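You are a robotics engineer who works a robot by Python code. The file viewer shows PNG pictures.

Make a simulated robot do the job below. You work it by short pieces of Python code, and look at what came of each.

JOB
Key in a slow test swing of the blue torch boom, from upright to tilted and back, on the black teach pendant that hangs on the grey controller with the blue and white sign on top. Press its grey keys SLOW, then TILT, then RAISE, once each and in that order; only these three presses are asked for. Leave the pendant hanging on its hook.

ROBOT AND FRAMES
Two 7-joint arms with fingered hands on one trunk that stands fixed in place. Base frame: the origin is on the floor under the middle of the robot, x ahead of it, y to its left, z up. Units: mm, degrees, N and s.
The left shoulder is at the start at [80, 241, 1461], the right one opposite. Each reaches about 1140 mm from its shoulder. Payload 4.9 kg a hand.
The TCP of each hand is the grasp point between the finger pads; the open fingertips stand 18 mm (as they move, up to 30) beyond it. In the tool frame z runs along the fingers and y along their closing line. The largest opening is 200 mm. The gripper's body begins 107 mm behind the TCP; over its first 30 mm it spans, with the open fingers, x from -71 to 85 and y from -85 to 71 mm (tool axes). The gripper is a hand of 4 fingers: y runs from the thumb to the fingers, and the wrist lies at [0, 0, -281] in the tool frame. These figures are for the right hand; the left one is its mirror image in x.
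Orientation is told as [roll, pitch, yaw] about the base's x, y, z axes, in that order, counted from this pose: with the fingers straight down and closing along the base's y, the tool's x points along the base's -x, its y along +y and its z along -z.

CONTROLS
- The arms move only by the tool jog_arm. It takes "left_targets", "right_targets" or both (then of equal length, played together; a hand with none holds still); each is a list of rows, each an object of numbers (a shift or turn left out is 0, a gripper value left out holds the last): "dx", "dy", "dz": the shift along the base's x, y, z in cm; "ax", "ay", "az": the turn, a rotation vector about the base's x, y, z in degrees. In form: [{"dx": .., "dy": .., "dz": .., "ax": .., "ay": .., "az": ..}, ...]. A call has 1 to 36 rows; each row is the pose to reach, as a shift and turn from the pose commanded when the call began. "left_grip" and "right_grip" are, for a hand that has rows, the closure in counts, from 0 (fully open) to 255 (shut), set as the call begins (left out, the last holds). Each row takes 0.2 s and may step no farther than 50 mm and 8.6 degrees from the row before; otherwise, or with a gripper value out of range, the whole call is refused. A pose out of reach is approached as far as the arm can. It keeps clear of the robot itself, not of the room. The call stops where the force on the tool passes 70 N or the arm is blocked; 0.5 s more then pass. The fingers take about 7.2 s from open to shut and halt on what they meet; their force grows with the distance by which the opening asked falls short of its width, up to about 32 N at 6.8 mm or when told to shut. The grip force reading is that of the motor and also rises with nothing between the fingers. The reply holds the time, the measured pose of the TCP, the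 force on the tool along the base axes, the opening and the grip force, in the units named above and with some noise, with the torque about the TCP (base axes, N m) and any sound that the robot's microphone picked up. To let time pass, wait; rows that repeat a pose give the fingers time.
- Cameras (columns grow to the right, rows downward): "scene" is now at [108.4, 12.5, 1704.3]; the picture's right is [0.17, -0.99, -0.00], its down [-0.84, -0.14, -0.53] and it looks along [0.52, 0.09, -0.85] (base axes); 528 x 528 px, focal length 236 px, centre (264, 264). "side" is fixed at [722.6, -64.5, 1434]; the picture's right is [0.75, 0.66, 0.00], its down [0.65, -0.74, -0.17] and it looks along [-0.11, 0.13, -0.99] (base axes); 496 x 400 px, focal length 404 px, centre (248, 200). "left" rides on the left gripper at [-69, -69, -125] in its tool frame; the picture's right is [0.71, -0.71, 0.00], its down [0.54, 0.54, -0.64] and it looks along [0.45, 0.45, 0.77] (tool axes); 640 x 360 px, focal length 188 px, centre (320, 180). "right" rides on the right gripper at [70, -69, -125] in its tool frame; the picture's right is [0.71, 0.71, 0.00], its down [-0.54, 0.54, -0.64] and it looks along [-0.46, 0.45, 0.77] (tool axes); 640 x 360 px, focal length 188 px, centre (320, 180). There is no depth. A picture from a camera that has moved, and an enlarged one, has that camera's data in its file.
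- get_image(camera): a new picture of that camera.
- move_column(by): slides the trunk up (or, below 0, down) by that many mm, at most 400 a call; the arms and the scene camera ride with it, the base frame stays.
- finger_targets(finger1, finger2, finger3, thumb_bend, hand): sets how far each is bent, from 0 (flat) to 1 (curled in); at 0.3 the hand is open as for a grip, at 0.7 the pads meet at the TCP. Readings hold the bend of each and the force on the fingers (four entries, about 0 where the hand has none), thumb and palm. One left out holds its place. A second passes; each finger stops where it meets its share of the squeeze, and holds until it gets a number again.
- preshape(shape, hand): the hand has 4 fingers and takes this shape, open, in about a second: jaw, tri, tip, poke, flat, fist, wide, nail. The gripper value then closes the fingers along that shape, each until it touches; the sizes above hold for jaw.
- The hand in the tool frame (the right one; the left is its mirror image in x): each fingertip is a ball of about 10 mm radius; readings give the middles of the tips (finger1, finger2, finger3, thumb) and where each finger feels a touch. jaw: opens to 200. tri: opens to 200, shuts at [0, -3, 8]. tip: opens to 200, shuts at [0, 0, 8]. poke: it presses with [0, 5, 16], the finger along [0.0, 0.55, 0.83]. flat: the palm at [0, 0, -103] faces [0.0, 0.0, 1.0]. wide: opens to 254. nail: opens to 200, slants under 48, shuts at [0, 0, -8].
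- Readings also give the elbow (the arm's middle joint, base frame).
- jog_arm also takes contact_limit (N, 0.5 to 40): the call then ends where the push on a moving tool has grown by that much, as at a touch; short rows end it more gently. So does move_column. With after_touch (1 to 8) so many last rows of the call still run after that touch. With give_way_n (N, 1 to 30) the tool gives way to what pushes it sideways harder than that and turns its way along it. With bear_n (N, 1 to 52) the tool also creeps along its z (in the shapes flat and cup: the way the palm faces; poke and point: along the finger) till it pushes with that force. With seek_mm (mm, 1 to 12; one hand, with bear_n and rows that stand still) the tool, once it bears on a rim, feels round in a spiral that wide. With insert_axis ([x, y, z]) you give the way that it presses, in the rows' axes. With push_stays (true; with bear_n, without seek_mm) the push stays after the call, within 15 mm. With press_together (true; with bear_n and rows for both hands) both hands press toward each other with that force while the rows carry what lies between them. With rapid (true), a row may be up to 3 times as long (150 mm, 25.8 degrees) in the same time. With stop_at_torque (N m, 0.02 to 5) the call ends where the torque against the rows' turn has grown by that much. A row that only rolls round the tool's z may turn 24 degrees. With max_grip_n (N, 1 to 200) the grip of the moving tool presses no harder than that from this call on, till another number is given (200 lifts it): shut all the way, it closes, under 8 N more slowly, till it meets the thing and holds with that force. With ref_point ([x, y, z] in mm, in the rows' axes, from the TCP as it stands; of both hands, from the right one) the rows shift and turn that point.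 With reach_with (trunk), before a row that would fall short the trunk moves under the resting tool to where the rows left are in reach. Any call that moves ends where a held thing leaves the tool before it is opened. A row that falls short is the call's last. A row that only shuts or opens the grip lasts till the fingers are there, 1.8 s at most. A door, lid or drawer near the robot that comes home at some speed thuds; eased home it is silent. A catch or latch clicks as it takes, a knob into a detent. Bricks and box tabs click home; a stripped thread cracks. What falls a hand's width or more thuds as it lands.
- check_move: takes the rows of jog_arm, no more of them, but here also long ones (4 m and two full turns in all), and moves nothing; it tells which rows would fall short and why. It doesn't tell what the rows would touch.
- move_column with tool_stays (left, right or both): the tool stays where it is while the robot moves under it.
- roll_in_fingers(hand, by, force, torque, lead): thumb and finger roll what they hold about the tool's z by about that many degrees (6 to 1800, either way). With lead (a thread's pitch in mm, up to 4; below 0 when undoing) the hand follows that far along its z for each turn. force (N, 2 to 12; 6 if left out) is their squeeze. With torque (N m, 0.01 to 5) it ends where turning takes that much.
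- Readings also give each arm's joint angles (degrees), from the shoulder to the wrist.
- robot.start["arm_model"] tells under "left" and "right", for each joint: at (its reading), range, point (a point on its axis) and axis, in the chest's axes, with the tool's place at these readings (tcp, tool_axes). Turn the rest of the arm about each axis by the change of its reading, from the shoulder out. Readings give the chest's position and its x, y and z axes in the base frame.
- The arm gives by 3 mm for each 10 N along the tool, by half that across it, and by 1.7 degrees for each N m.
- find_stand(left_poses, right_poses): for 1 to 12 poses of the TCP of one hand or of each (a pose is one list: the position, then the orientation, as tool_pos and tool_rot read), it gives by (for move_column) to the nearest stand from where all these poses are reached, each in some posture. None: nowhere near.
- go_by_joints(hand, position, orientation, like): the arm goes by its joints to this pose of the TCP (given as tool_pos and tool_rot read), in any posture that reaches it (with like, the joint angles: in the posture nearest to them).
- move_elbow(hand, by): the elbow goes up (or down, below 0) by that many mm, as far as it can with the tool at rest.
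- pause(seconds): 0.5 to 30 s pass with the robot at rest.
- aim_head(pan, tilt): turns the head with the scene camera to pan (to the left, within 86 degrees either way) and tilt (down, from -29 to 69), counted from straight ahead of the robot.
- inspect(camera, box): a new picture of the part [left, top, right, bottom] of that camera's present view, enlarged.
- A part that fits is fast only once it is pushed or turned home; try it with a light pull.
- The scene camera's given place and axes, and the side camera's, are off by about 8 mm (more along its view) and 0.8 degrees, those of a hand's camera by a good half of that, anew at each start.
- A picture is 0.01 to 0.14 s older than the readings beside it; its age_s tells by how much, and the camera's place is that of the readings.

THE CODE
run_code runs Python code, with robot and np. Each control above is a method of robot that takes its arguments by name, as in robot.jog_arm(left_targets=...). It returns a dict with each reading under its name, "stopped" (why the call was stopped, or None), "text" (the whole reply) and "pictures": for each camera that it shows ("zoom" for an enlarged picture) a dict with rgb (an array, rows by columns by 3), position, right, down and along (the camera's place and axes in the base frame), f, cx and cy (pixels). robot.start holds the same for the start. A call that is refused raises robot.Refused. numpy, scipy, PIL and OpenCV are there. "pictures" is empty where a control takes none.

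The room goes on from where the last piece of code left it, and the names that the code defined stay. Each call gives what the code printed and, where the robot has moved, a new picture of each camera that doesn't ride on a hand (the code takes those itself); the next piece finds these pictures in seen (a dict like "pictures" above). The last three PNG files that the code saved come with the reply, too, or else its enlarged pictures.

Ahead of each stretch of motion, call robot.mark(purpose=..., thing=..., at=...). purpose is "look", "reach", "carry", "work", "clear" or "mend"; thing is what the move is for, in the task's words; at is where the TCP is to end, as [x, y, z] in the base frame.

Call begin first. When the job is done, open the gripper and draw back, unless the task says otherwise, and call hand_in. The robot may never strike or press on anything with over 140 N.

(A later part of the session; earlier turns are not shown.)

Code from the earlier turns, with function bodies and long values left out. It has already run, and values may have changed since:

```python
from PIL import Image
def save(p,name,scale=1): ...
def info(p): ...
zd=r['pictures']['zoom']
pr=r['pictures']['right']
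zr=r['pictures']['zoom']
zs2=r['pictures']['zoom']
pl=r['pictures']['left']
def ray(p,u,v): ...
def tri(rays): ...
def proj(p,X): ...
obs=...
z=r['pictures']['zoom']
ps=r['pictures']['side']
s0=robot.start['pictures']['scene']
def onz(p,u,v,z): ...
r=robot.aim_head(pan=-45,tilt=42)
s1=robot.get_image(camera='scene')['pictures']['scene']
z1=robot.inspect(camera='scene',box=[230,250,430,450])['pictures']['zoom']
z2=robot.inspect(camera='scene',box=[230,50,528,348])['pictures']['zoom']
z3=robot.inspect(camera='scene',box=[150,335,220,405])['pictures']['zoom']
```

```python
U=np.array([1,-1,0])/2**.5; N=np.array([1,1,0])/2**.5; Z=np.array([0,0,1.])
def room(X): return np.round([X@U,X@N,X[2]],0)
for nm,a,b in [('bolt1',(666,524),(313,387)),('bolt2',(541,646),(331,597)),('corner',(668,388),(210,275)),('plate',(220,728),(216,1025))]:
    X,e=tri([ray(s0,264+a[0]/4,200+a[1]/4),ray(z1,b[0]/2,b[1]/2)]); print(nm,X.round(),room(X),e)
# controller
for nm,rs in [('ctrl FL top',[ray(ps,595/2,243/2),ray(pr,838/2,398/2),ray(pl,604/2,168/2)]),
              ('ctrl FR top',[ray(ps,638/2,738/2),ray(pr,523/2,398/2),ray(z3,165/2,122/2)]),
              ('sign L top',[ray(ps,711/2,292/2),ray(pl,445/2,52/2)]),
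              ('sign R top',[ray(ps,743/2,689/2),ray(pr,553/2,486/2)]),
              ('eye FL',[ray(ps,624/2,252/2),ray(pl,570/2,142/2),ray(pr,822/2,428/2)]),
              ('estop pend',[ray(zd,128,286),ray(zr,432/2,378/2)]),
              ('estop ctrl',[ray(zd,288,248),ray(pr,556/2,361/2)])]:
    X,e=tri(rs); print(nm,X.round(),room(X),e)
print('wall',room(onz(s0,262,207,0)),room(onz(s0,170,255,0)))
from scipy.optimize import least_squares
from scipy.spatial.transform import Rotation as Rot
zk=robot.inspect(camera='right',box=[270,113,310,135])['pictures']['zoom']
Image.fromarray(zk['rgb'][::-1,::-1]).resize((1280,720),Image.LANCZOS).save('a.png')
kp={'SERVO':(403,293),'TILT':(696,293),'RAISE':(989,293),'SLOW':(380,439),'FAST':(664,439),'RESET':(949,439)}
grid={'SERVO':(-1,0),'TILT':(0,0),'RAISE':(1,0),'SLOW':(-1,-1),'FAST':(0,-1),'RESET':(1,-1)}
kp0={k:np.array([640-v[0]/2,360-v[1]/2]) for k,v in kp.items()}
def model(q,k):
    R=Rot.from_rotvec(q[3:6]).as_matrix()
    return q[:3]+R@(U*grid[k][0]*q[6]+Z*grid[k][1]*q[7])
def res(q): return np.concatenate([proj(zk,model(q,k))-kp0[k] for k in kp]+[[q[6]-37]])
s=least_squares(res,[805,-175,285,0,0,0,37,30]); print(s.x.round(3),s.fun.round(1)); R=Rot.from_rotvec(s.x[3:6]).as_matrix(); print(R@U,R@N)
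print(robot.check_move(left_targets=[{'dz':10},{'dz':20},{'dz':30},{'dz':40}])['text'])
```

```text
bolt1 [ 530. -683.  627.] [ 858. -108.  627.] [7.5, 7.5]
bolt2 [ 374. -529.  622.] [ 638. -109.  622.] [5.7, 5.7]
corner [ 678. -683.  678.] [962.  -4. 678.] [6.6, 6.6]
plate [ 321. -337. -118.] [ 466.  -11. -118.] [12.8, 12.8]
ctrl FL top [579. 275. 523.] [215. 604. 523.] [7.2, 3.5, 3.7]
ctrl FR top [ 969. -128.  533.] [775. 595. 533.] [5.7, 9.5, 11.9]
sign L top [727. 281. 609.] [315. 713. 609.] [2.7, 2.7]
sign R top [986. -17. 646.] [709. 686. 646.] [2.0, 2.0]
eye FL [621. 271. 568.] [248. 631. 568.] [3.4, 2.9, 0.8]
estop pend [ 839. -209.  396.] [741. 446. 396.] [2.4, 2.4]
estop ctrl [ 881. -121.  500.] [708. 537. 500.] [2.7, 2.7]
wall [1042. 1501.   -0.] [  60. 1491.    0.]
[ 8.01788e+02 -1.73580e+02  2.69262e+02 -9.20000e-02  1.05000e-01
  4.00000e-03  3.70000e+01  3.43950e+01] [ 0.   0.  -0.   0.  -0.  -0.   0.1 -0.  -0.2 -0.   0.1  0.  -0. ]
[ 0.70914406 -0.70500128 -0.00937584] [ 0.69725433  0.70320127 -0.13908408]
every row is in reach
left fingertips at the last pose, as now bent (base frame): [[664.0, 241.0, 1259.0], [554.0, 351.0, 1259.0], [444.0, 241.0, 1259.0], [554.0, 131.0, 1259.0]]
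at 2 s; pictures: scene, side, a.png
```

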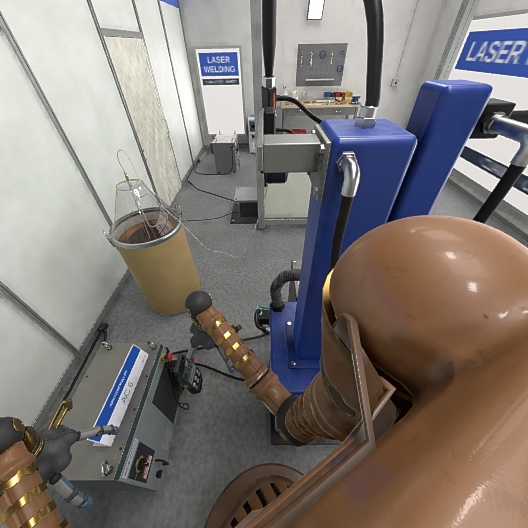

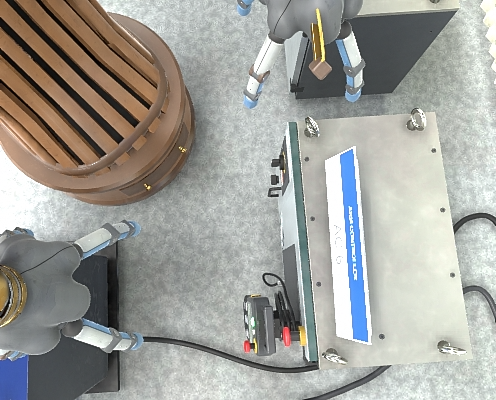

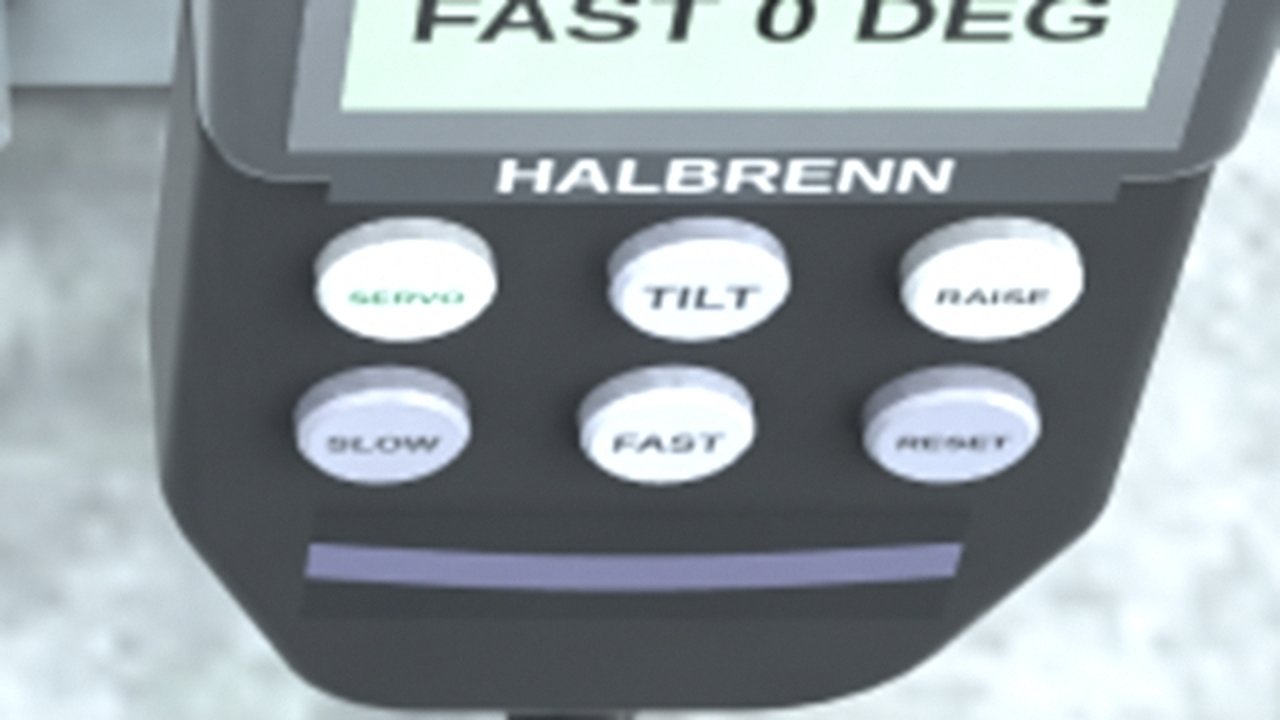

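```python
y1=robot.inspect(camera='side',box=[0,210,200,400])['pictures']['zoom']; save(y1,'a.png',2); print(info(y1))
import cv2
# match s0 and s1 to calibrate the scene camera mount
def Rc(p): return np.array([p['right'],p['down'],p['along']]).T
def K(p): return np.array([[p['f'],0,p['cx']-.5],[0,p['f'],p['cy']-.5],[0,0,1]])
zb0=z  # earlier zoom of the scene, box [264,200,528,464]
print(info(zb0))
H=K(z1)@Rc(z1).T@Rc(zb0)@np.linalg.inv(K(zb0))
w=cv2.warpPerspective(zb0['rgb'],np.diag([2,2,1.])@H,(1056,1056),flags=cv2.INTER_CUBIC); Image.fromarray(w).save('b.png')
H=K(s1)@Rc(s1).T@Rc(s0)@np.linalg.inv(K(s0))
w0=cv2.warpPerspective(s0['rgb'],H,(528,528),flags=cv2.INTER_CUBIC); Image.fromarray(w0).resize((1056,1056),Image.LANCZOS).save('c.png')
```

```text
{'position': [722.6, -64.5, 1434.0], 'right': [0.7535, 0.6574, 0.0], 'down': [0.6481, -0.7429, -0.1676], 'along': [-0.1102, 0.1263, -0.9859], 'f': 851.0, 'cx': 522.1, 'cy': -21.1, 'age_s': 0.101}
{'position': [108.4, 12.5, 1704.3], 'right': [0.1695, -0.9855, -0.0006], 'down': [-0.8388, -0.144, -0.525], 'along': [0.5173, 0.0895, -0.8511], 'f': 472.4, 'cx': 0.0, 'cy': 128.0, 'age_s': 0.111}
at 2 s; pictures: a.png, b.png, c.png
```

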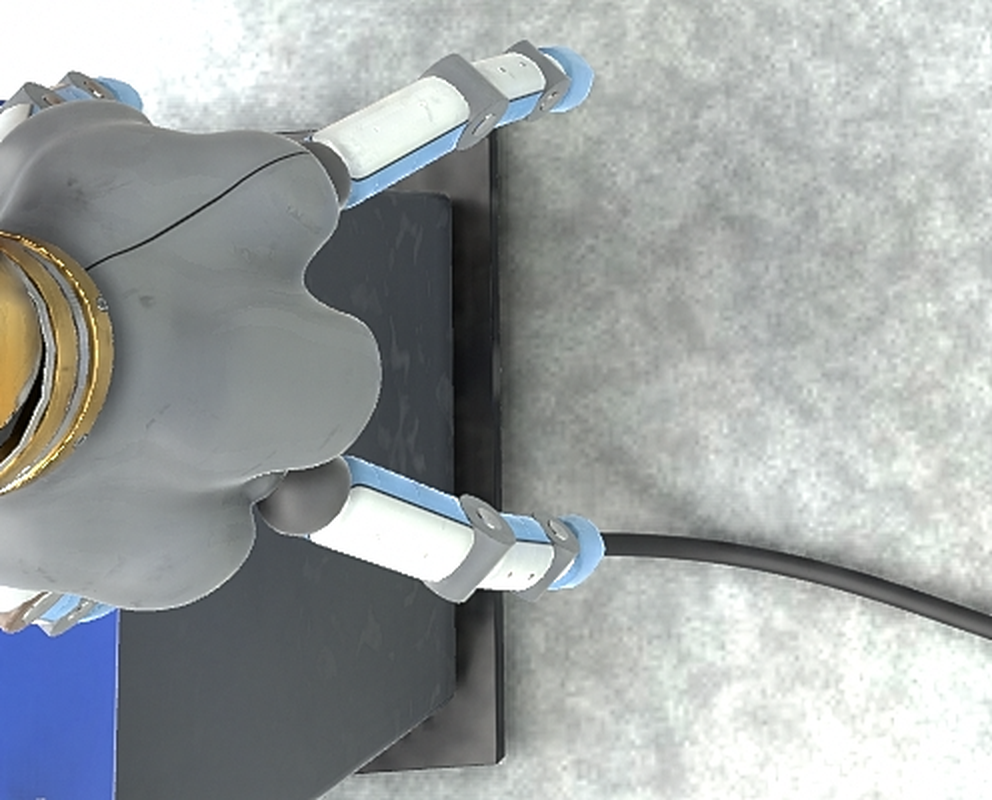

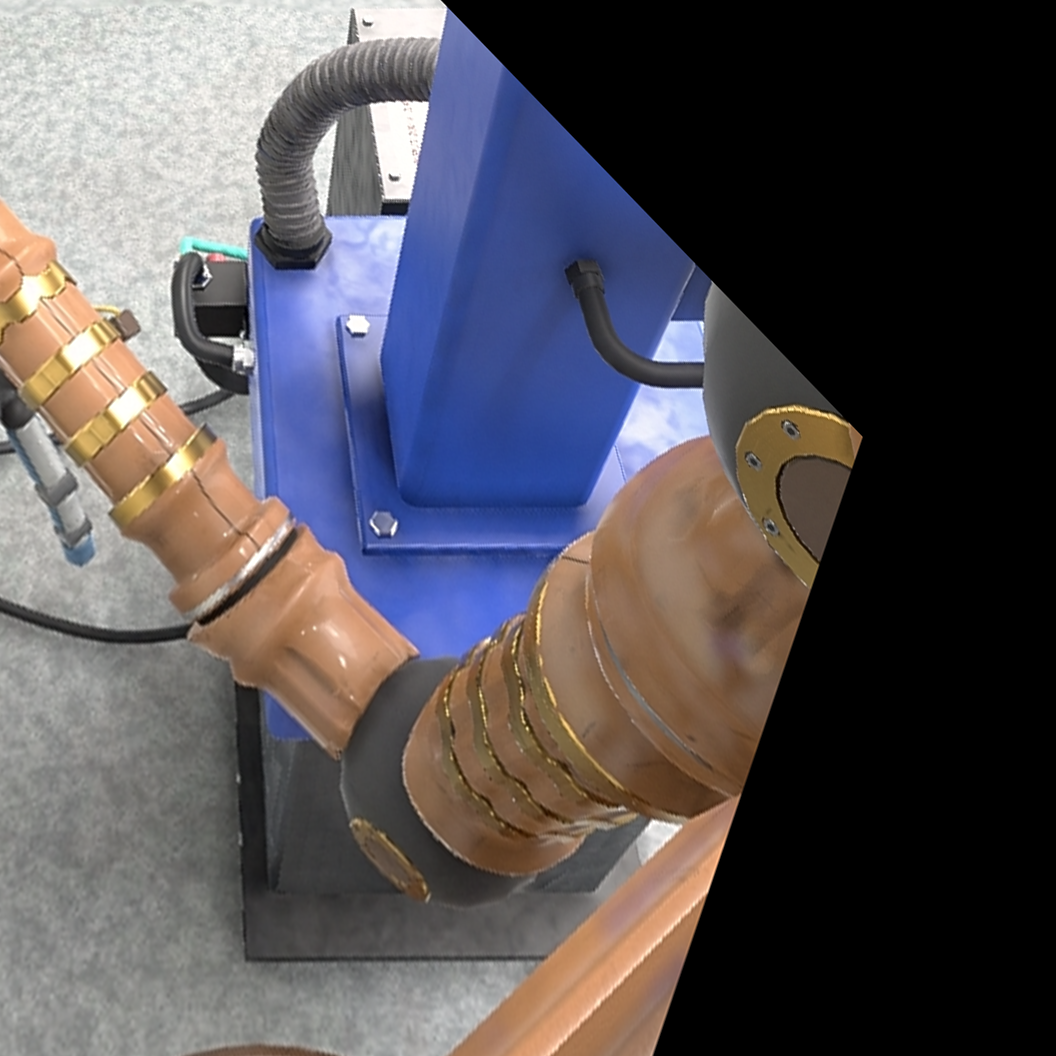

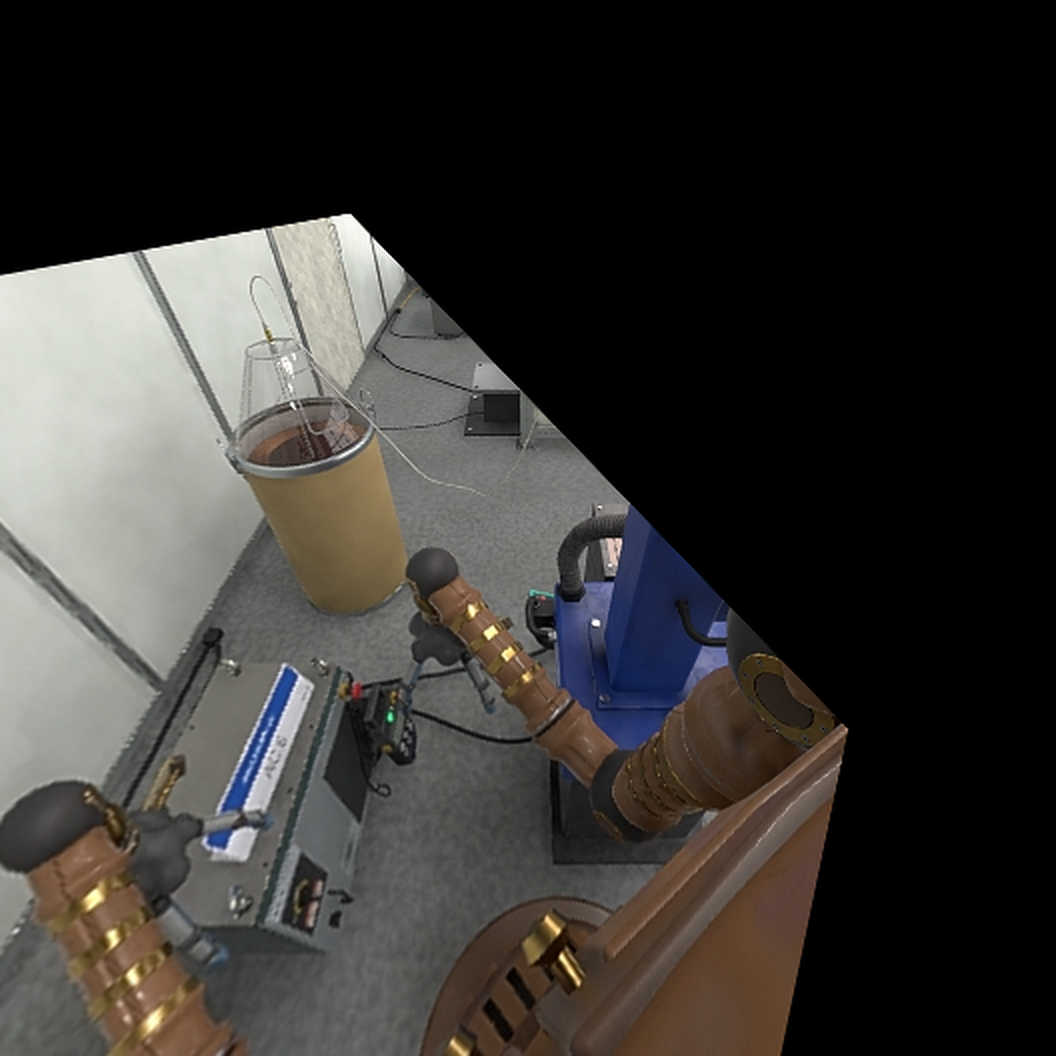

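```python
def onn(p,u,v,n):
    o,d=ray(p,u,v); return o+d*(n-o@N)/(d@N)
print('blue near edge',room(onn(y1,0,51,-10)),'blue bottom',room(onn(y1,58,350,-10)),'ped corner',room(onz(y1,225,98,25)),'plate',room(onz(y1,250,63,10)))
for zz in (600,650,700,750): print(zz,room(onz(zb0,345/2,660/2,zz)),room(onz(z1,340/2,762/2,zz)))
robot.mark(purpose='reach',thing='SLOW key of the teach pendant',at=[715,-210,265])
r=robot.preshape(shape='poke',hand='right'); print(r['text'])
p=robot.get_image(camera='right')['pictures']['right']; save(p,'a.png',2)
y2=robot.inspect(camera='side',box=[0,210,200,400])['pictures']['zoom']; save(y2,'b.png',2)
```

```text
blue near edge [458. -10. 650.] blue bottom [747. -10. 538.] ped corner [482. -18.  25.] plate [426.  19.  10.]
600 [469.   5. 600.] [ 504. -111.  600.]
650 [451.   8. 650.] [ 487. -105.  650.]
700 [432.  12. 700.] [470. -99. 700.]
750 [414.  16. 750.] [453. -93. 750.]
time: 3.2
left_tool_pos: [555.1, 239.9, 865.7]
left_tool_rot: [0.0, 0.1, 0.1]
left_contact_force: [-0.7, -0.7, 0.4]
left_wrist_torque: [0.0, 0.03, 0.02]
left_grip_width: 199.9
left_gripper_force: 0.1
left_shape: jaw
left_bend: [0.3, 0.3, 0.3, 0.3]
left_finger forces: [0.0, 0.1, 0.0, 0.0, 0.1, 0.0]
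left_fingertips: [[-110.0, 0.4, 8.0], [-0.3, 110.0, 7.5], [110.1, 0.5, 8.0], [-0.9, -110.0, 8.1]]
left_joint angles: [-0.4, 4.7, 0.4, 109.4, 0.0, -114.0, 90.0]
left_elbow: [155.3, 237.3, 1014.8]
right_tool_pos: [553.6, -242.2, 868.3]
right_tool_rot: [0.0, 0.1, 0.0]
right_contact_force: [0.4, 0.0, 0.3]
right_wrist_torque: [-0.01, 0.02, 0.0]
right_grip_width: 0.1
right_gripper_force: 0.0
right_shape: poke
right_bend: [0.75, 0.75, 0.75, 0.83]
right_finger forces: [0.0, 0.1, 0.0, 0.1, 0.0, 0.0]
right_fingertips: [[31.8, 0.1, -36.9], [-0.1, 32.8, -35.9], [-32.8, -0.1, -37.1], [0.3, 3.2, 5.8]]
right_joint angles: [10.7, 4.8, -11.3, 109.5, 1.1, -114.1, -89.0]
right_elbow: [156.9, -250.3, 1018.2]
trunk travel left (down, up): [-479.0, 361.0]
chest position: [6.3, -0.8, 1460.8]
chest axes: [[1.0, 0.0, -0.0031], [0.0, 1.0, 0.0], [0.0031, 0.0, 1.0]]
head pan, tilt: [-45.0, 42.0]
at 3 s; pictures: scene, side, a.png, b.png
```

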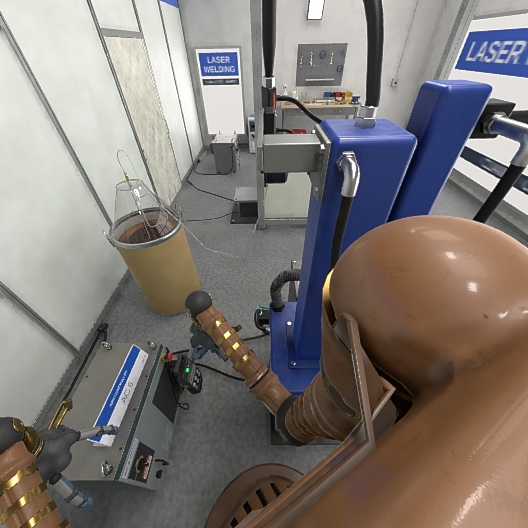

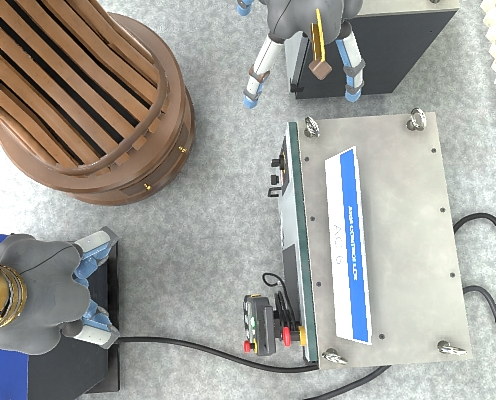

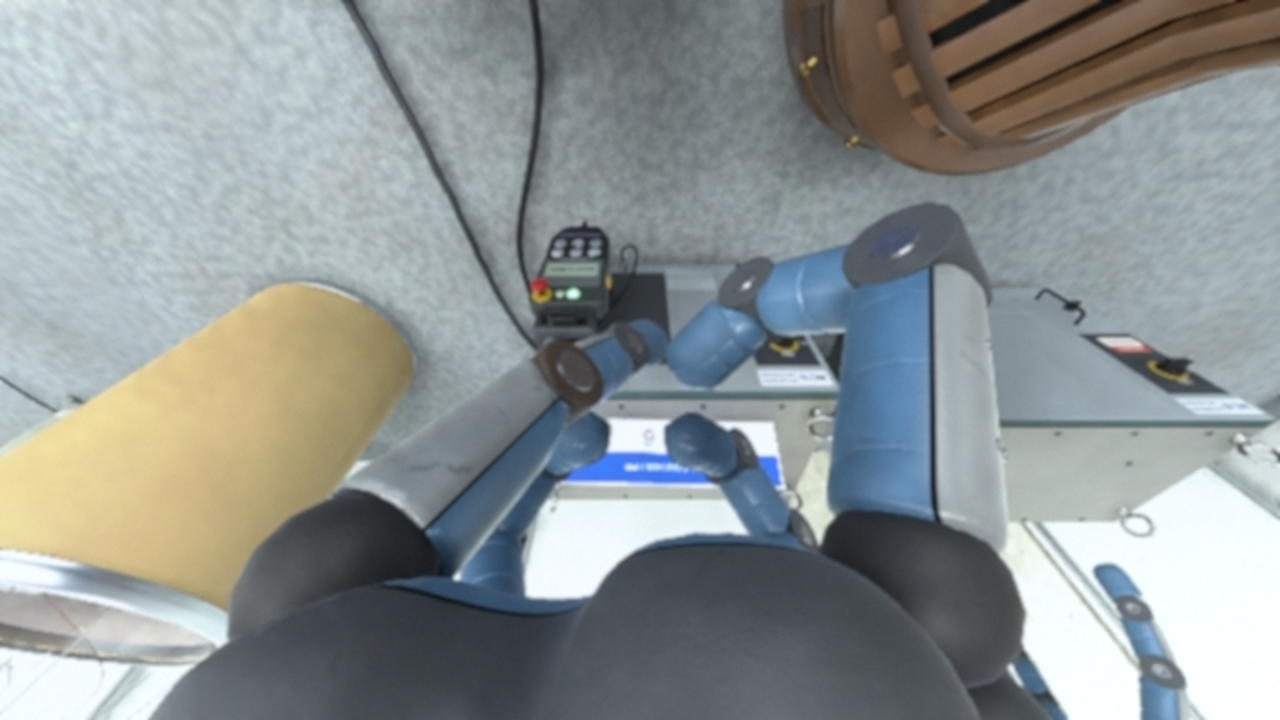

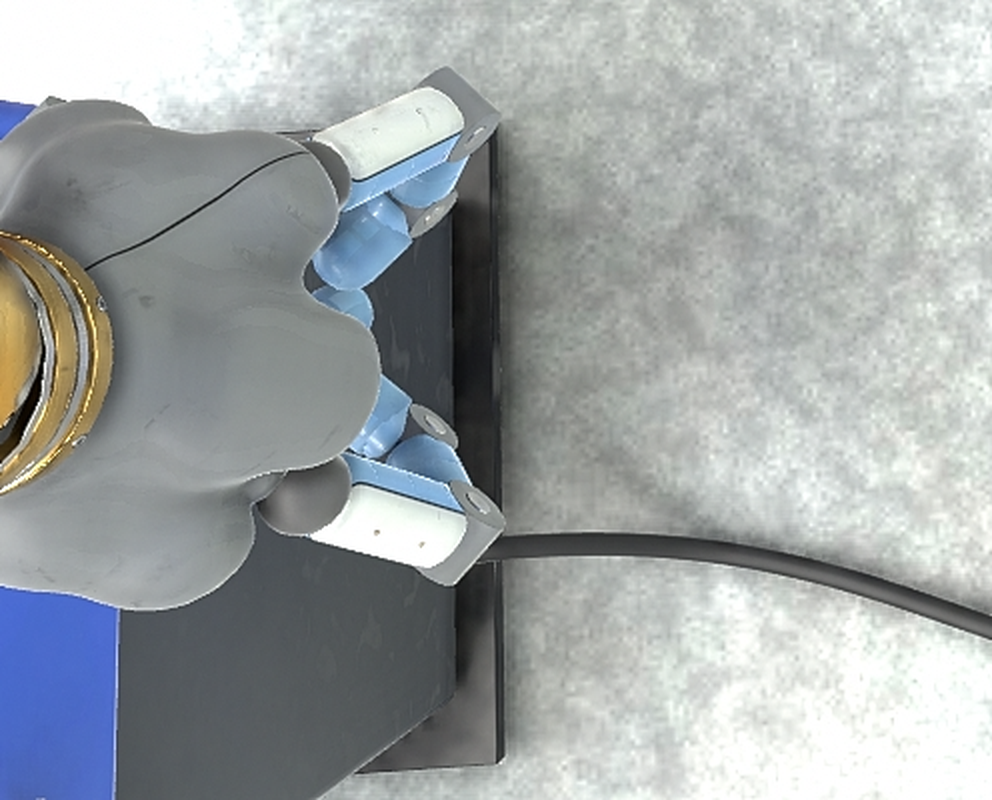

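```python
st=r
R0=np.diag([-1,1,-1.])
def toolR(rot): return Rot.from_euler('xyz',rot,degrees=True).as_matrix()@R0
def rotOf(R): return Rot.from_matrix(R@R0.T).as_euler('xyz',degrees=True)
Rt=toolR(st['right_tool_rot']); Pt=np.array(st['right_tool_pos'])
def intool(u,v,ax,val):
    o,d=ray(p,u/2,v/2); o=Rt.T@(o-Pt); d=Rt.T@d; return (o+d*(val-o[ax])/d[ax]).round(1)
print('f1 DIP',intool(745,283,1,-11),'PIP',intool(900,243,1,-13),'th DIP',intool(633,345,0,11),'PIP',intool(570,372,0,13))
AM=robot.start['arm_model']
def fk(q,chest,side='right'):
    m=AM[side]; R=np.eye(3); t=np.zeros(3); pts=[]
    for i in range(7):
        P=np.array(m['point'][i]); a=np.array(m['axis'][i]); a=a/np.linalg.norm(a)
        pts.append(R@P+t)
        Ri=Rot.from_rotvec(a*np.radians(q[i]-m['at'][i])).as_matrix()
        t=R@(P-Ri@P)+t; R=R@Ri
    C=np.array(st['chest axes']).T
    return C@(R@np.array(m['tcp'])+t)+chest, C@R@np.array(m['tool_axes']).T, np.array(pts)@C.T+chest
print(fk(st['right_joint angles'],np.array(st['chest position'])))
def sdbox(X,lo,hi):
    Y=np.stack([X@U,X@N,X[...,2]],-1); d=np.maximum(np.array(lo)-Y,Y-np.array(hi))
    return np.linalg.norm(np.maximum(d,0),axis=-1)+np.minimum(d.max(-1),0)
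def armclear(pts):
    out=[]
    for a,b,rad in [(1,3,60),(3,4,55),(4,5,48)]:
        X=pts[a]+np.linspace(0,1,25)[:,None]*(pts[b]-pts[a])
        out.append(min(sdbox(X,[445,-500,0],[1000,10,675]).min(),sdbox(X,[880,0,450],[1080,100,700]).min())-rad)
    return np.array(out)
def swivel(pts):
    a=pts[5]-pts[1]; a/=np.linalg.norm(a); dn=-Z+a*(a@Z); dn/=np.linalg.norm(dn); sd=np.cross(a,dn)
    e=pts[3]-pts[1]; return np.degrees(np.arctan2(e@sd,e@dn))
def ik(P,R,chest,sw,q0):
    lo,hi=np.array(AM['right']['range']).T
    def f(q):
        X,Rq,pts=fk(q,chest); return np.concatenate([X-P,200*Rot.from_matrix(Rq@R.T).as_rotvec(),[.5*(swivel(pts)-sw)]])
    s=least_squares(f,np.clip(q0,lo+1,hi-1),bounds=(lo,hi)); return s.x,np.abs(s.fun).max()
ND=N*np.cos(np.radians(8))-Z*np.sin(np.radians(8)); V=np.cross(U,ND); print(V)
T0=np.array([803,-174,270.]); keys={k:T0+U*37*g[0]+V*34.4*g[1] for k,g in grid.items()}
TIP=np.array([0,3.2,5.8])
def Rpress(al,be,ro=0): return Rot.from_rotvec(-V*np.radians(be)).as_matrix()@Rot.from_rotvec(U*np.radians(82-al)).as_matrix()@R0@Rot.from_euler('z',ro,degrees=True).as_matrix()
print(Rpress(22,10).round(2))
for al,be in [(22,0),(22,10)]:
  R=Rpress(al,be)
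  for dz in (-400,-440,-475):
    for sw in (0,45,80,110):
        o=[]
        for k in ('SLOW','TILT','RAISE'):
            ch=np.array(st['chest position'])+[0,0,dz]
            q,e=ik(keys[k]-ND*30-R@TIP,R,ch,sw,[10,40,-sw,40,0,30,-90]); o.append((k,round(e),int(armclear(fk(q,ch)[2]).min())))
        print(al,be,dz,sw,o,q.round(),fk(q,ch)[2][3].round())
```

```text
f1 DIP [ 53.4 -11.  -26.6] PIP [ 84.  -13.  -53.1] th DIP [ 11.  -14.5 -20.1] PIP [ 13.  -37.6 -53.9]
(array([ 553.73916697, -241.83061394,  869.40954074]), array([[-1.00001646e+00, -1.55043894e-04,  1.63278487e-03],
       [-1.53734438e-04,  9.99999371e-01,  1.11519024e-03],
       [-1.63295730e-03,  1.11492942e-03, -1.00001586e+00]]), array([[  81.84317   , -241.7       , 1571.26688   ],
       [  81.80124   , -241.7       , 1460.96595   ],
       [  92.80144397, -243.82165961, 1327.24064542],
       [ 159.81047902, -248.21501239, 1018.68953827],
       [ 297.24978189, -246.55718888, 1035.0835542 ],
       [ 553.21243041, -242.21555866, 1150.11415698],
       [ 553.3697215 , -242.14451852, 1080.11289054]]))
[0.09841024 0.09841024 0.99026807]
[[-0.69 -0.13  0.72]
 [ 0.36  0.79  0.49]
 [-0.63  0.6  -0.5 ]]
22 0 -400 0 [('SLOW', 0, -41), ('TILT', 0, -49), ('RAISE', 0, -25)] [ 16.  35.   0.  14. -98.  50.  15.] [ 361. -321.  718.]
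22 0 -400 45 [('SLOW', 0, 16), ('TILT', 0, 15), ('RAISE', 0, -12)] [   8.   37.   51.   14. -140.   55.   11.] [ 365. -314.  720.]
22 0 -400 80 [('SLOW', 2, 34), ('TILT', 4, 41), ('RAISE', 4, -6)] [   6.   40.   79.   14. -164.   56.    7.] [ 368. -313.  723.]
22 0 -400 110 [('SLOW', 16, 34), ('TILT', 18, 41), ('RAISE', 19, -7)] [   6.   40.   81.   14. -164.   56.    6.] [ 367. -312.  721.]
22 0 -440 0 [('SLOW', 0, -41), ('TILT', 0, -49), ('RAISE', 0, -55)] [  16.   24.    0.   41. -110.   54.   34.] [ 291. -301.  628.]
22 0 -440 45 [('SLOW', 0, 47), ('TILT', 0, 46), ('RAISE', 0, 15)] [ -11.   32.   66.   41. -146.   66.   23.] [ 336. -232.  651.]
22 0 -440 80 [('SLOW', 3, 82), ('TILT', 5, 76), ('RAISE', 6, 37)] [ -14.   39.   90.   41. -164.   70.   15.] [ 368. -215.  675.]
22 0 -440 110 [('SLOW', 17, 83), ('TILT', 19, 77), ('RAISE', 20, 37)] [ -14.   40.   92.   41. -164.   70.   13.] [ 368. -215.  676.]
22 0 -475 0 [('SLOW', 0, -40), ('TILT', 0, -48), ('RAISE', 0, -56)] [  16.   20.    0.   52. -115.   56.   43.] [ 268. -295.  580.]
22 0 -475 45 [('SLOW', 0, 62), ('TILT', 0, 62), ('RAISE', 0, 44)] [ -19.   32.   73.   52. -149.   72.   28.] [ 327. -200.  612.]
22 0 -475 80 [('SLOW', 4, 102), ('TILT', 6, 94), ('RAISE', 7, 60)] [ -21.   40.   93.   52. -164.   75.   19.] [ 365. -179.  643.]
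22 0 -475 110 [('SLOW', 18, 100), ('TILT', 20, 95), ('RAISE', 21, 61)] [ -21.   41.   95.   52. -164.   75.   17.] [ 366. -178.  644.]
22 10 -400 0 [('SLOW', 0, -24), ('TILT', 0, -35), ('RAISE', 0, -45)] [  13.   21.    0.   39. -102.   41.   30.] [ 277. -287.  659.]
22 10 -400 45 [('SLOW', 0, 51), ('TILT', 0, 51), ('RAISE', 0, 25)] [ -14.   29.   68.   39. -137.   54.   20.] [ 316. -222.  678.]
22 10 -400 80 [('SLOW', 0, 89), ('TILT', 0, 94), ('RAISE', 0, 57)] [ -16.   40.  103.   39. -164.   60.    8.] [ 363. -204.  713.]
22 10 -400 110 [('SLOW', 9, 94), ('TILT', 12, 97), ('RAISE', 14, 58)] [ -16.   41.  105.   38. -164.   60.    6.] [ 365. -204.  714.]
22 10 -440 0 [('SLOW', 0, -20), ('TILT', 0, -34), ('RAISE', 0, -45)] [  13.   16.    0.   52. -111.   43.   43.] [ 244. -280.  604.]
22 10 -440 45 [('SLOW', 0, 67), ('TILT', 0, 68), ('RAISE', 0, 52)] [ -25.   29.   77.   52. -142.   60.   28.] [ 301. -183.  633.]
22 10 -440 80 [('SLOW', 0, 106), ('TILT', 0, 111), ('RAISE', 1, 89)] [ -25.   42.  106.   52. -164.   66.   13.] [ 363. -156.  682.]
22 10 -440 110 [('SLOW', 11, 105), ('TILT', 14, 110), ('RAISE', 15, 90)] [ -25.   43.  108.   52. -164.   66.   11.] [ 365. -155.  684.]
22 10 -475 0 [('SLOW', 0, -20), ('TILT', 0, -29), ('RAISE', 0, -45)] [  13.   14.    0.   61. -117.   46.   51.] [ 226. -275.  562.]
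22 10 -475 45 [('SLOW', 0, 74), ('TILT', 0, 79), ('RAISE', 0, 66)] [ -32.   29.   82.   61. -145.   64.   33.] [ 293. -159.  598.]
22 10 -475 80 [('SLOW', 0, 106), ('TILT', 1, 111), ('RAISE', 3, 105)] [ -30.   43.  107.   61. -164.   70.   17.] [ 360. -126.  653.]
22 10 -475 110 [('SLOW', 12, 105), ('TILT', 15, 109), ('RAISE', 17, 106)] [ -30.   44.  109.   61. -164.   70.   15.] [ 363. -125.  656.]
at 3 s; pictures: none, as the robot has not moved
```

```python
def onface(p,u,v,h,T=None):
    T=T0 if T is None else T
    o,d=ray(p,u,v); X=o+d*((T-ND*h-o)@ND)/(d@ND); return np.round([(X-T)@U,(X-T)@V,h],1)
for nm,a,h in [('yellow',(444,432),-2),('green',(606,429),0),('red',(432,378),20),('red',(432,378),25),('red',(432,378),30),('dispTL',(740,390),-4),('dispBR',(468,262),-4),('left edge',(795,165),-5),('right edge',(490,160),-5),('top',(580,478),-5),('TILT',(621,213),0)]:
    print(nm,onface(zr,a[0]/2,a[1]/2,h))
def handsph():
    S=[]
    def seg(a,b,ra,rb,n=8):
        for t in np.linspace(0,1,n): S.append(np.r_[np.array(a)*(1-t)+np.array(b)*t,ra*(1-t)+rb*t])
    for d in ([1,0],[0,1],[-1,0]):
        P=lambda rr,zz:[d[0]*rr,d[1]*rr,zz]
        seg(P(55,-115),P(86,-53),15,17);seg(P(86,-53),P(54,-27),14,13);seg(P(54,-27),P(32,-37),12,10)
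    seg([0,-55,-115],[0,-38,-54],15,15);seg([0,-38,-54],[0,-14.5,-20],14,12)
    seg([70,-69,-128],[50,-50,-165],15,15)
    return np.array(S)
HS=handsph()
def handclear(R,k):
    X=HS[:,:3]@R.T+keys[k]-ND*7-R@TIP-T0; Y=np.stack([X@U,X@V,-X@ND],1)
    d=np.maximum(np.array([-75,-100,-60])-Y,Y-np.array([75,165,2])); body=(np.linalg.norm(np.maximum(d,0),axis=1)-HS[:,3]).min()
    es=(np.hypot(np.maximum(np.hypot(Y[:,0]-55,Y[:,1]-135)-18,0),np.maximum(Y[:,2]-30,0))-HS[:,3]).min()
    return int(body),int(es)
for al,be in [(22,10),(18,15),(20,15),(15,20),(10,25),(22,18)]:
    for ro in (0,20,70,90,105):
        R=Rpress(al,be,ro); ch=np.array(st['chest position'])+[0,0,-400]; o=[]
        for sw in (30,60):
            q,e=ik(keys['RAISE']-ND*30-R@TIP,R,ch,sw,[-20,35,80,45,30,-60,-160+ro]); o.append((round(e),int(armclear(fk(q,ch)[2]).min())))
        print(al,be,ro,[handclear(R,k) for k in ('SLOW','TILT','RAISE')],o,q.round(),'thumb off',round(np.degrees(np.arccos(R@[0,.55,.835]@ND))))
```

```text
yellow [ 46.5 131.4  -2. ]
green [-10.2 132.3   0. ]
red [ 46.5 130.2  20. ]
red [ 44.3 136.9  25. ]
red [ 42.1 143.7  30. ]
dispTL [-54.3 105.   -4. ]
dispBR [56.1 24.3 -4. ]
left edge [-66.  -47.1  -5. ]
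right edge [ 59.7 -51.2  -5. ]
top [ -3.  152.7  -5. ]
TILT [-0.2 -3.5  0. ]
22 10 0 [(2, 67), (2, 28), (2, 38)] [(0, 4), (0, 40)] [ -16.   34.   84.   39.   31.  -57. -165.] thumb off 13
22 10 20 [(1, 88), (1, 55), (1, 36)] [(0, 4), (0, 40)] [ -17.   34.   84.   39.   31.  -57. -145.] thumb off 9
22 10 70 [(8, 65), (5, 16), (5, 11)] [(0, 6), (0, 43)] [-18.  34.  85.  39.  31. -57. -95.] thumb off 25
22 10 90 [(2, 68), (1, 28), (1, 36)] [(0, 7), (0, 45)] [-18.  34.  85.  40.  31. -57. -74.] thumb off 33
22 10 105 [(0, 81), (0, 46), (0, 46)] [(0, 8), (0, 46)] [-18.  34.  85.  40.  31. -57. -59.] thumb off 39
18 15 0 [(2, 73), (2, 35), (2, 42)] [(0, 8), (0, 45)] [ -19.   32.   86.   39.   41.  -54. -169.] thumb off 10
18 15 20 [(2, 95), (2, 62), (2, 40)] [(0, 8), (0, 45)] [ -19.   32.   86.   39.   41.  -54. -149.] thumb off 13
18 15 70 [(10, 70), (3, 23), (3, 16)] [(0, 10), (0, 48)] [-20.  32.  86.  39.  41. -54. -99.] thumb off 31
18 15 90 [(2, 75), (0, 35), (0, 40)] [(0, 11), (0, 50)] [-20.  32.  87.  40.  41. -55. -79.] thumb off 39
18 15 105 [(0, 88), (0, 53), (0, 50)] [(0, 11), (0, 51)] [-21.  32.  87.  40.  41. -55. -64.] thumb off 43
20 15 0 [(0, 71), (0, 33), (0, 40)] [(0, 13), (0, 55)] [ -21.   32.   87.   41.   38.  -54. -166.] thumb off 9
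20 15 20 [(1, 93), (1, 60), (1, 39)] [(0, 13), (0, 55)] [ -22.   32.   87.   41.   38.  -54. -146.] thumb off 11
20 15 70 [(9, 68), (2, 20), (2, 13)] [(0, 15), (0, 57)] [-22.  32.  88.  42.  38. -54. -96.] thumb off 30
20 15 90 [(0, 73), (0, 32), (0, 38)] [(0, 16), (0, 59)] [-23.  32.  88.  42.  38. -54. -76.] thumb off 38
20 15 105 [(0, 86), (0, 50), (0, 49)] [(0, 17), (0, 60)] [-23.  32.  88.  42.  38. -54. -61.] thumb off 43
15 20 0 [(1, 80), (0, 42), (0, 46)] [(0, 14), (1, 52)] [ -23.   30.   86.   39.   51.  -51. -172.] thumb off 10
15 20 20 [(3, 102), (3, 68), (3, 44)] [(0, 15), (0, 52)] [ -22.   31.   88.   38.   50.  -51. -154.] thumb off 17
15 20 70 [(9, 76), (0, 30), (0, 20)] [(0, 16), (0, 54)] [ -23.   30.   88.   39.   50.  -51. -104.] thumb off 37
15 20 90 [(1, 82), (0, 42), (0, 44)] [(0, 17), (0, 56)] [-23.  30.  88.  39.  50. -51. -83.] thumb off 44
15 20 105 [(0, 95), (0, 59), (0, 53)] [(0, 18), (0, 57)] [-24.  30.  89.  40.  50. -52. -68.] thumb off 49
10 25 0 [(1, 91), (0, 52), (0, 52)] [(8, 20), (11, 50)] [ -26.   25.   78.   41.   67.  -45. -172.] thumb off 14
10 25 20 [(4, 111), (4, 76), (4, 50)] [(0, 14), (0, 44)] [ -20.   29.   85.   33.   65.  -49. -164.] thumb off 23
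10 25 70 [(9, 86), (-3, 41), (-3, 29)] [(0, 16), (0, 47)] [ -21.   29.   85.   33.   65.  -49. -114.] thumb off 43
10 25 90 [(2, 92), (-1, 52), (-1, 50)] [(0, 17), (0, 48)] [-22.  29.  86.  34.  65. -49. -94.] thumb off 50
10 25 105 [(1, 105), (1, 68), (1, 59)] [(0, 18), (0, 50)] [-22.  29.  86.  34.  65. -49. -79.] thumb off 54
22 18 0 [(-2, 71), (-2, 32), (-2, 39)] [(0, 26), (0, 73)] [ -27.   32.   91.   46.   37.  -51. -163.] thumb off 6
22 18 20 [(-2, 93), (-2, 59), (-2, 38)] [(0, 26), (0, 73)] [ -27.   32.   91.   46.   37.  -51. -143.] thumb off 10
22 18 70 [(7, 68), (-1, 20), (-1, 12)] [(0, 27), (0, 75)] [-28.  32.  91.  46.  37. -51. -93.] thumb off 33
22 18 90 [(-2, 72), (-4, 31), (-4, 36)] [(0, 28), (0, 76)] [-28.  32.  92.  47.  37. -51. -72.] thumb off 41
22 18 105 [(-4, 86), (-4, 50), (-4, 48)] [(0, 29), (0, 77)] [-29.  32.  92.  47.  37. -51. -57.] thumb off 47
at 3 s; pictures: none, as the robot has not moved
```

```python
RP=Rpress(20,10,15); print(rotOf(RP),[handclear(RP,k) for k in ('SLOW','TILT','RAISE')])
ch0=np.array(st['chest position']); ch=ch0+[0,0,-470]
for sw in (30,50,70,85):
    for k,d in [('SLOW',70),('SLOW',7),('TILT',35),('RAISE',35),('RAISE',7),('RAISE',80)]:
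        q,e=ik(keys[k]-ND*d-RP@TIP,RP,ch,sw,[-20,35,80,45,30,-60,-140]); pts=fk(q,ch)[2]
        print(sw,k,d,round(e),q.round(),armclear(pts).round(),pts[3].round())
P1=keys['SLOW']-ND*70-RP@TIP+[0,0,470]
q1,e=ik(P1,RP,ch0,75,[-20,35,80,45,30,-60,-140]); print(P1,q1,e)
q0=np.array(st['right_joint angles'])
for t in np.linspace(0,1,11):
    X,R,pts=fk(q0+(q1-q0)*t,ch0); print(round(t,1),X.round(),room(X),room(pts[5]),pts[3].round(),armclear(pts).round())
print(robot.find_stand(right_poses=[list(keys[k]-ND*7-RP@TIP)+list(rotOf(RP)) for k in ('SLOW','TILT','RAISE')])['text'])
```

```text
[ 58.17350459 -27.56565568 -39.61184244] [(3, 83), (3, 50), (3, 44)]
30 SLOW 70 0 [ -53.   17.   92.   68.   51.  -60. -131.] [134.  49.  21.] [ 193. -162.  563.]
30 SLOW 7 0 [ -42.   19.   74.   60.   53.  -52. -131.] [111.  54.  53.] [ 222. -169.  570.]
30 TILT 35 0 [ -39.   20.   76.   66.   48.  -58. -127.] [104.  39.  41.] [ 230. -172.  573.]
30 RAISE 35 0 [ -26.   22.   65.   59.   48.  -59. -129.] [66. 26. 34.] [ 262. -196.  582.]
30 RAISE 7 0 [ -23.   23.   59.   55.   49.  -55. -129.] [58. 34. 46.] [ 276. -199.  588.]
30 RAISE 80 0 [ -30.   20.   73.   65.   47.  -64. -129.] [79. 11. 16.] [ 245. -192.  575.]
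50 SLOW 70 0 [ -49.   28.  105.   68.   39.  -68. -140.] [140.  80.  57.] [ 242. -117.  590.]
50 SLOW 7 0 [ -44.   28.   94.   60.   41.  -59. -140.] [126.  93.  90.] [ 259. -126.  595.]
50 TILT 35 0 [ -41.   30.   95.   66.   36.  -66. -136.] [120.  83.  83.] [ 274. -127.  602.]
50 RAISE 35 0 [ -31.   31.   87.   59.   35.  -65. -137.] [87. 70. 79.] [ 302. -157.  609.]
50 RAISE 7 0 [ -29.   32.   83.   55.   36.  -61. -137.] [81. 75. 88.] [ 311. -162.  613.]
50 RAISE 80 0 [ -33.   30.   93.   65.   34.  -71. -138.] [94. 56. 57.] [ 292. -153.  604.]
70 SLOW 70 0 [ -42.   38.  116.   68.   26.  -74. -151.] [137. 108.  62.] [299. -94. 627.]
70 SLOW 7 0 [ -41.   37.  109.   60.   28.  -65. -149.] [131. 124. 120.] [ 305. -101.  627.]
70 TILT 35 0 [ -38.   40.  109.   66.   23.  -71. -147.] [126. 119. 102.] [ 325. -103.  640.]
70 RAISE 35 0 [ -30.   40.  103.   59.   21.  -70. -147.] [ 96. 104. 102.] [ 348. -137.  644.]
70 RAISE 7 0 [ -28.   40.  100.   55.   22.  -66. -147.] [ 92. 107. 124.] [ 351. -142.  646.]
70 RAISE 80 0 [ -30.   41.  108.   65.   20.  -76. -148.] [99. 94. 57.] [ 345. -135.  643.]
85 SLOW 70 0 [ -36.   45.  124.   68.   16.  -77. -159.] [134. 124.  62.] [343. -93. 658.]
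85 SLOW 7 0 [ -36.   44.  119.   60.   18.  -68. -157.] [132. 141. 125.] [342. -95. 655.]
85 TILT 35 0 [ -33.   47.  118.   66.   13.  -74. -155.] [130. 139. 102.] [ 365. -100.  673.]
85 RAISE 35 0 [ -26.   47.  114.   59.   11.  -72. -155.] [103. 122. 102.] [ 382. -136.  674.]
85 RAISE 7 0 [ -26.   47.  112.   55.   12.  -68. -154.] [100. 123. 129.] [ 383. -139.  674.]
85 RAISE 80 0 [ -26.   48.  117.   65.    9.  -79. -157.] [103. 114.  57.] [ 384. -136.  676.]
[ 720.09692772 -205.23433072  715.97807414] [ -40.39259731   40.25369956  118.57009271   68.29413981   22.38942043
  -75.28511878 -153.38007314] 3.410605131648481e-13
0.0 [ 554. -242.  869.] [563. 221. 869.] [ 562.  220. 1150.] [ 160. -248. 1019.] [318. 311. 318.]
0.1 [ 597. -290.  873.] [627. 217. 873.] [ 624.  194. 1153.] [ 187. -253. 1024.] [314. 310. 319.]
0.2 [ 635. -331.  877.] [683. 215. 877.] [ 676.  165. 1153.] [ 213. -253. 1032.] [315. 312. 323.]
0.3 [ 667. -363.  878.] [728. 215. 878.] [ 718.  135. 1147.] [ 237. -248. 1040.] [318. 316. 327.]
0.4 [ 692. -384.  875.] [761. 218. 875.] [ 748.  106. 1132.] [ 259. -239. 1048.] [325. 320. 328.]
0.5 [ 712. -394.  864.] [782. 225. 864.] [ 765.   83. 1105.] [ 278. -224. 1057.] [334. 320. 327.]
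0.6 [ 726. -389.  845.] [789. 238. 845.] [ 767.   67. 1067.] [ 293. -205. 1066.] [346. 317. 324.]
0.7 [ 735. -369.  820.] [781. 259. 820.] [ 755.   62. 1018.] [ 305. -182. 1076.] [360. 312. 294.]
0.8 [ 738. -332.  788.] [757. 287. 788.] [725.  69. 962.] [ 313. -155. 1086.] [378. 308. 245.]
0.9 [ 733. -278.  752.] [715. 322. 752.] [676.  89. 903.] [ 316. -125. 1096.] [399. 308. 193.]
1.0 [ 720. -205.  716.] [654. 364. 716.] [608. 120. 847.] [ 314.  -92. 1107.] [423. 317. 156.]
by: None
at 3 s; pictures: scene, side
```

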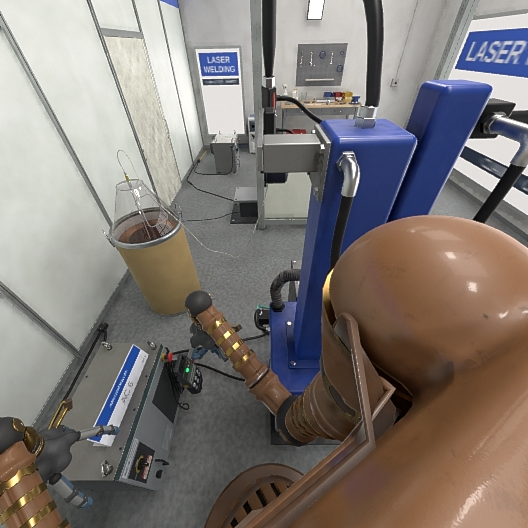

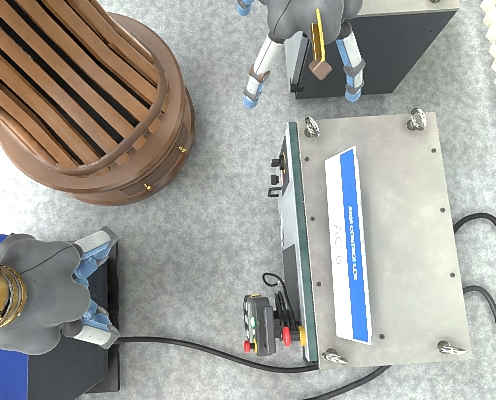

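```python
for k in ('SLOW','TILT','RAISE'):
    for up in (0,50,100,200,470):
        pose=[float(x) for x in list(keys[k]-ND*7-RP@TIP+[0,0,up])+list(rotOf(RP))]
        print(k,up,robot.find_stand(right_poses=[pose])['text'])
def row(P,R,Pc,Rc_):
    d=(np.array(P)-Pc)/10; a=Rot.from_matrix(R@Rc_.T).as_rotvec(degrees=True)
    return dict(dx=float(d[0]),dy=float(d[1]),dz=float(d[2]),ax=float(a[0]),ay=float(a[1]),az=float(a[2]))
rows=[row(P1,RP,Pt,Rt)]+[row(keys[k]-ND*7-RP@TIP+[0,0,470],RP,Pt,Rt) for k in ('SLOW','TILT','RAISE')]
c=robot.check_move(right_targets=rows); print(c)
```

```text
SLOW 0 by: None
SLOW 50 by: -400.0
SLOW 100 by: -400.0
SLOW 200 by: -400.0
SLOW 470 by: -200.0
TILT 0 by: None
TILT 50 by: -400.0
TILT 100 by: -400.0
TILT 200 by: -400.0
TILT 470 by: -200.0
RAISE 0 by: None
RAISE 50 by: -400.0
RAISE 100 by: -400.0
RAISE 200 by: -400.0
RAISE 470 by: -200.0
{'stopped': None, 'text': 'every row is in reach\nright fingertips at the last pose, as now bent (base frame): [[771.0, -209.0, 743.0], [795.0, -205.0, 782.0], [815.0, -246.0, 773.0], [824.0, -204.0, 740.0]]', 'every row is in reach': '', 'right fingertips at the last pose, as now bent (base frame)': [[771.0, -209.0, 743.0], [795.0, -205.0, 782.0], [815.0, -246.0, 773.0], [824.0, -204.0, 740.0]], 'pictures': {}}
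at 3 s; pictures: scene, side
```

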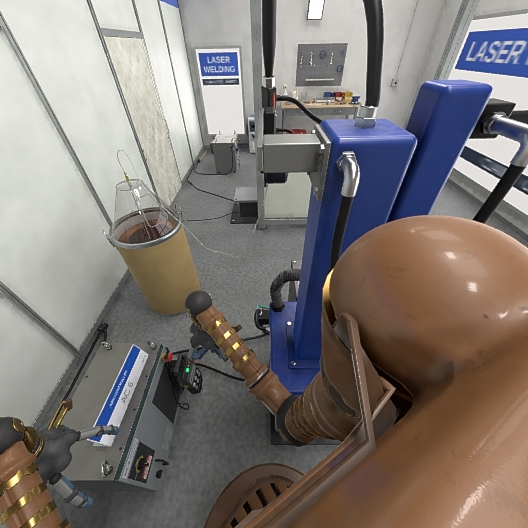

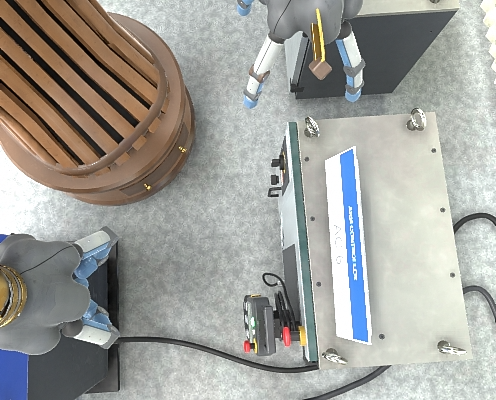

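```python
def show(r,left=False):
    print('stopped',r['stopped'],'t',r['time'])
    for k in ['right_tool_pos','right_tool_rot','right_contact_force','right_finger forces','right_joint angles','right_elbow','chest position','trunk travel left (down, up)']+(['left_tool_pos','left_joint angles','left_elbow'] if left else []): print(' ',k,r[k])
    pts=fk(r['right_joint angles'],np.array(r['chest position']))[2]; print('  clear',armclear(pts).round(),'swivel',round(swivel(pts)))
    ex=[k for k in r if k not in robot.start]
    for k in ex: print('  >>',k,r[k])
robot.mark(purpose='reach',thing='SLOW key of the teach pendant',at=[float(x) for x in (P1-[0,0,470]).round()])
r=robot.go_by_joints(hand='right',position=[float(x) for x in P1],orientation=[float(x) for x in rotOf(RP)],like=[float(x) for x in q1]); show(r,True)
pA=robot.get_image(camera='right')['pictures']['right']; save(pA,'a.png',2); rA=r
```

```text
stopped None t 9.5
  right_tool_pos [720.9, -205.4, 717.2]
  right_tool_rot [58.2, -27.5, -39.4]
  right_contact_force [0.6, -0.2, 0.6]
  right_finger forces [0.0, 0.1, 0.1, 0.0, 0.0, 0.0]
  right_joint angles [-42.7, 37.6, 115.6, 68.9, 26.1, -74.6, -150.1]
  right_elbow [297.4, -92.3, 1096.2]
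  chest position [4.1, -0.3, 1459.8]
  trunk travel left (down, up) [-479.0, 361.0]
  left_tool_pos [555.0, 240.2, 865.6]
  left_joint angles [-0.4, 4.7, 0.4, 109.5, 0.0, -114.1, 90.0]
  left_elbow [155.3, 237.3, 1014.8]
  clear [412. 306. 156.] swivel 69
at 10 s; pictures: scene, side, a.png
```

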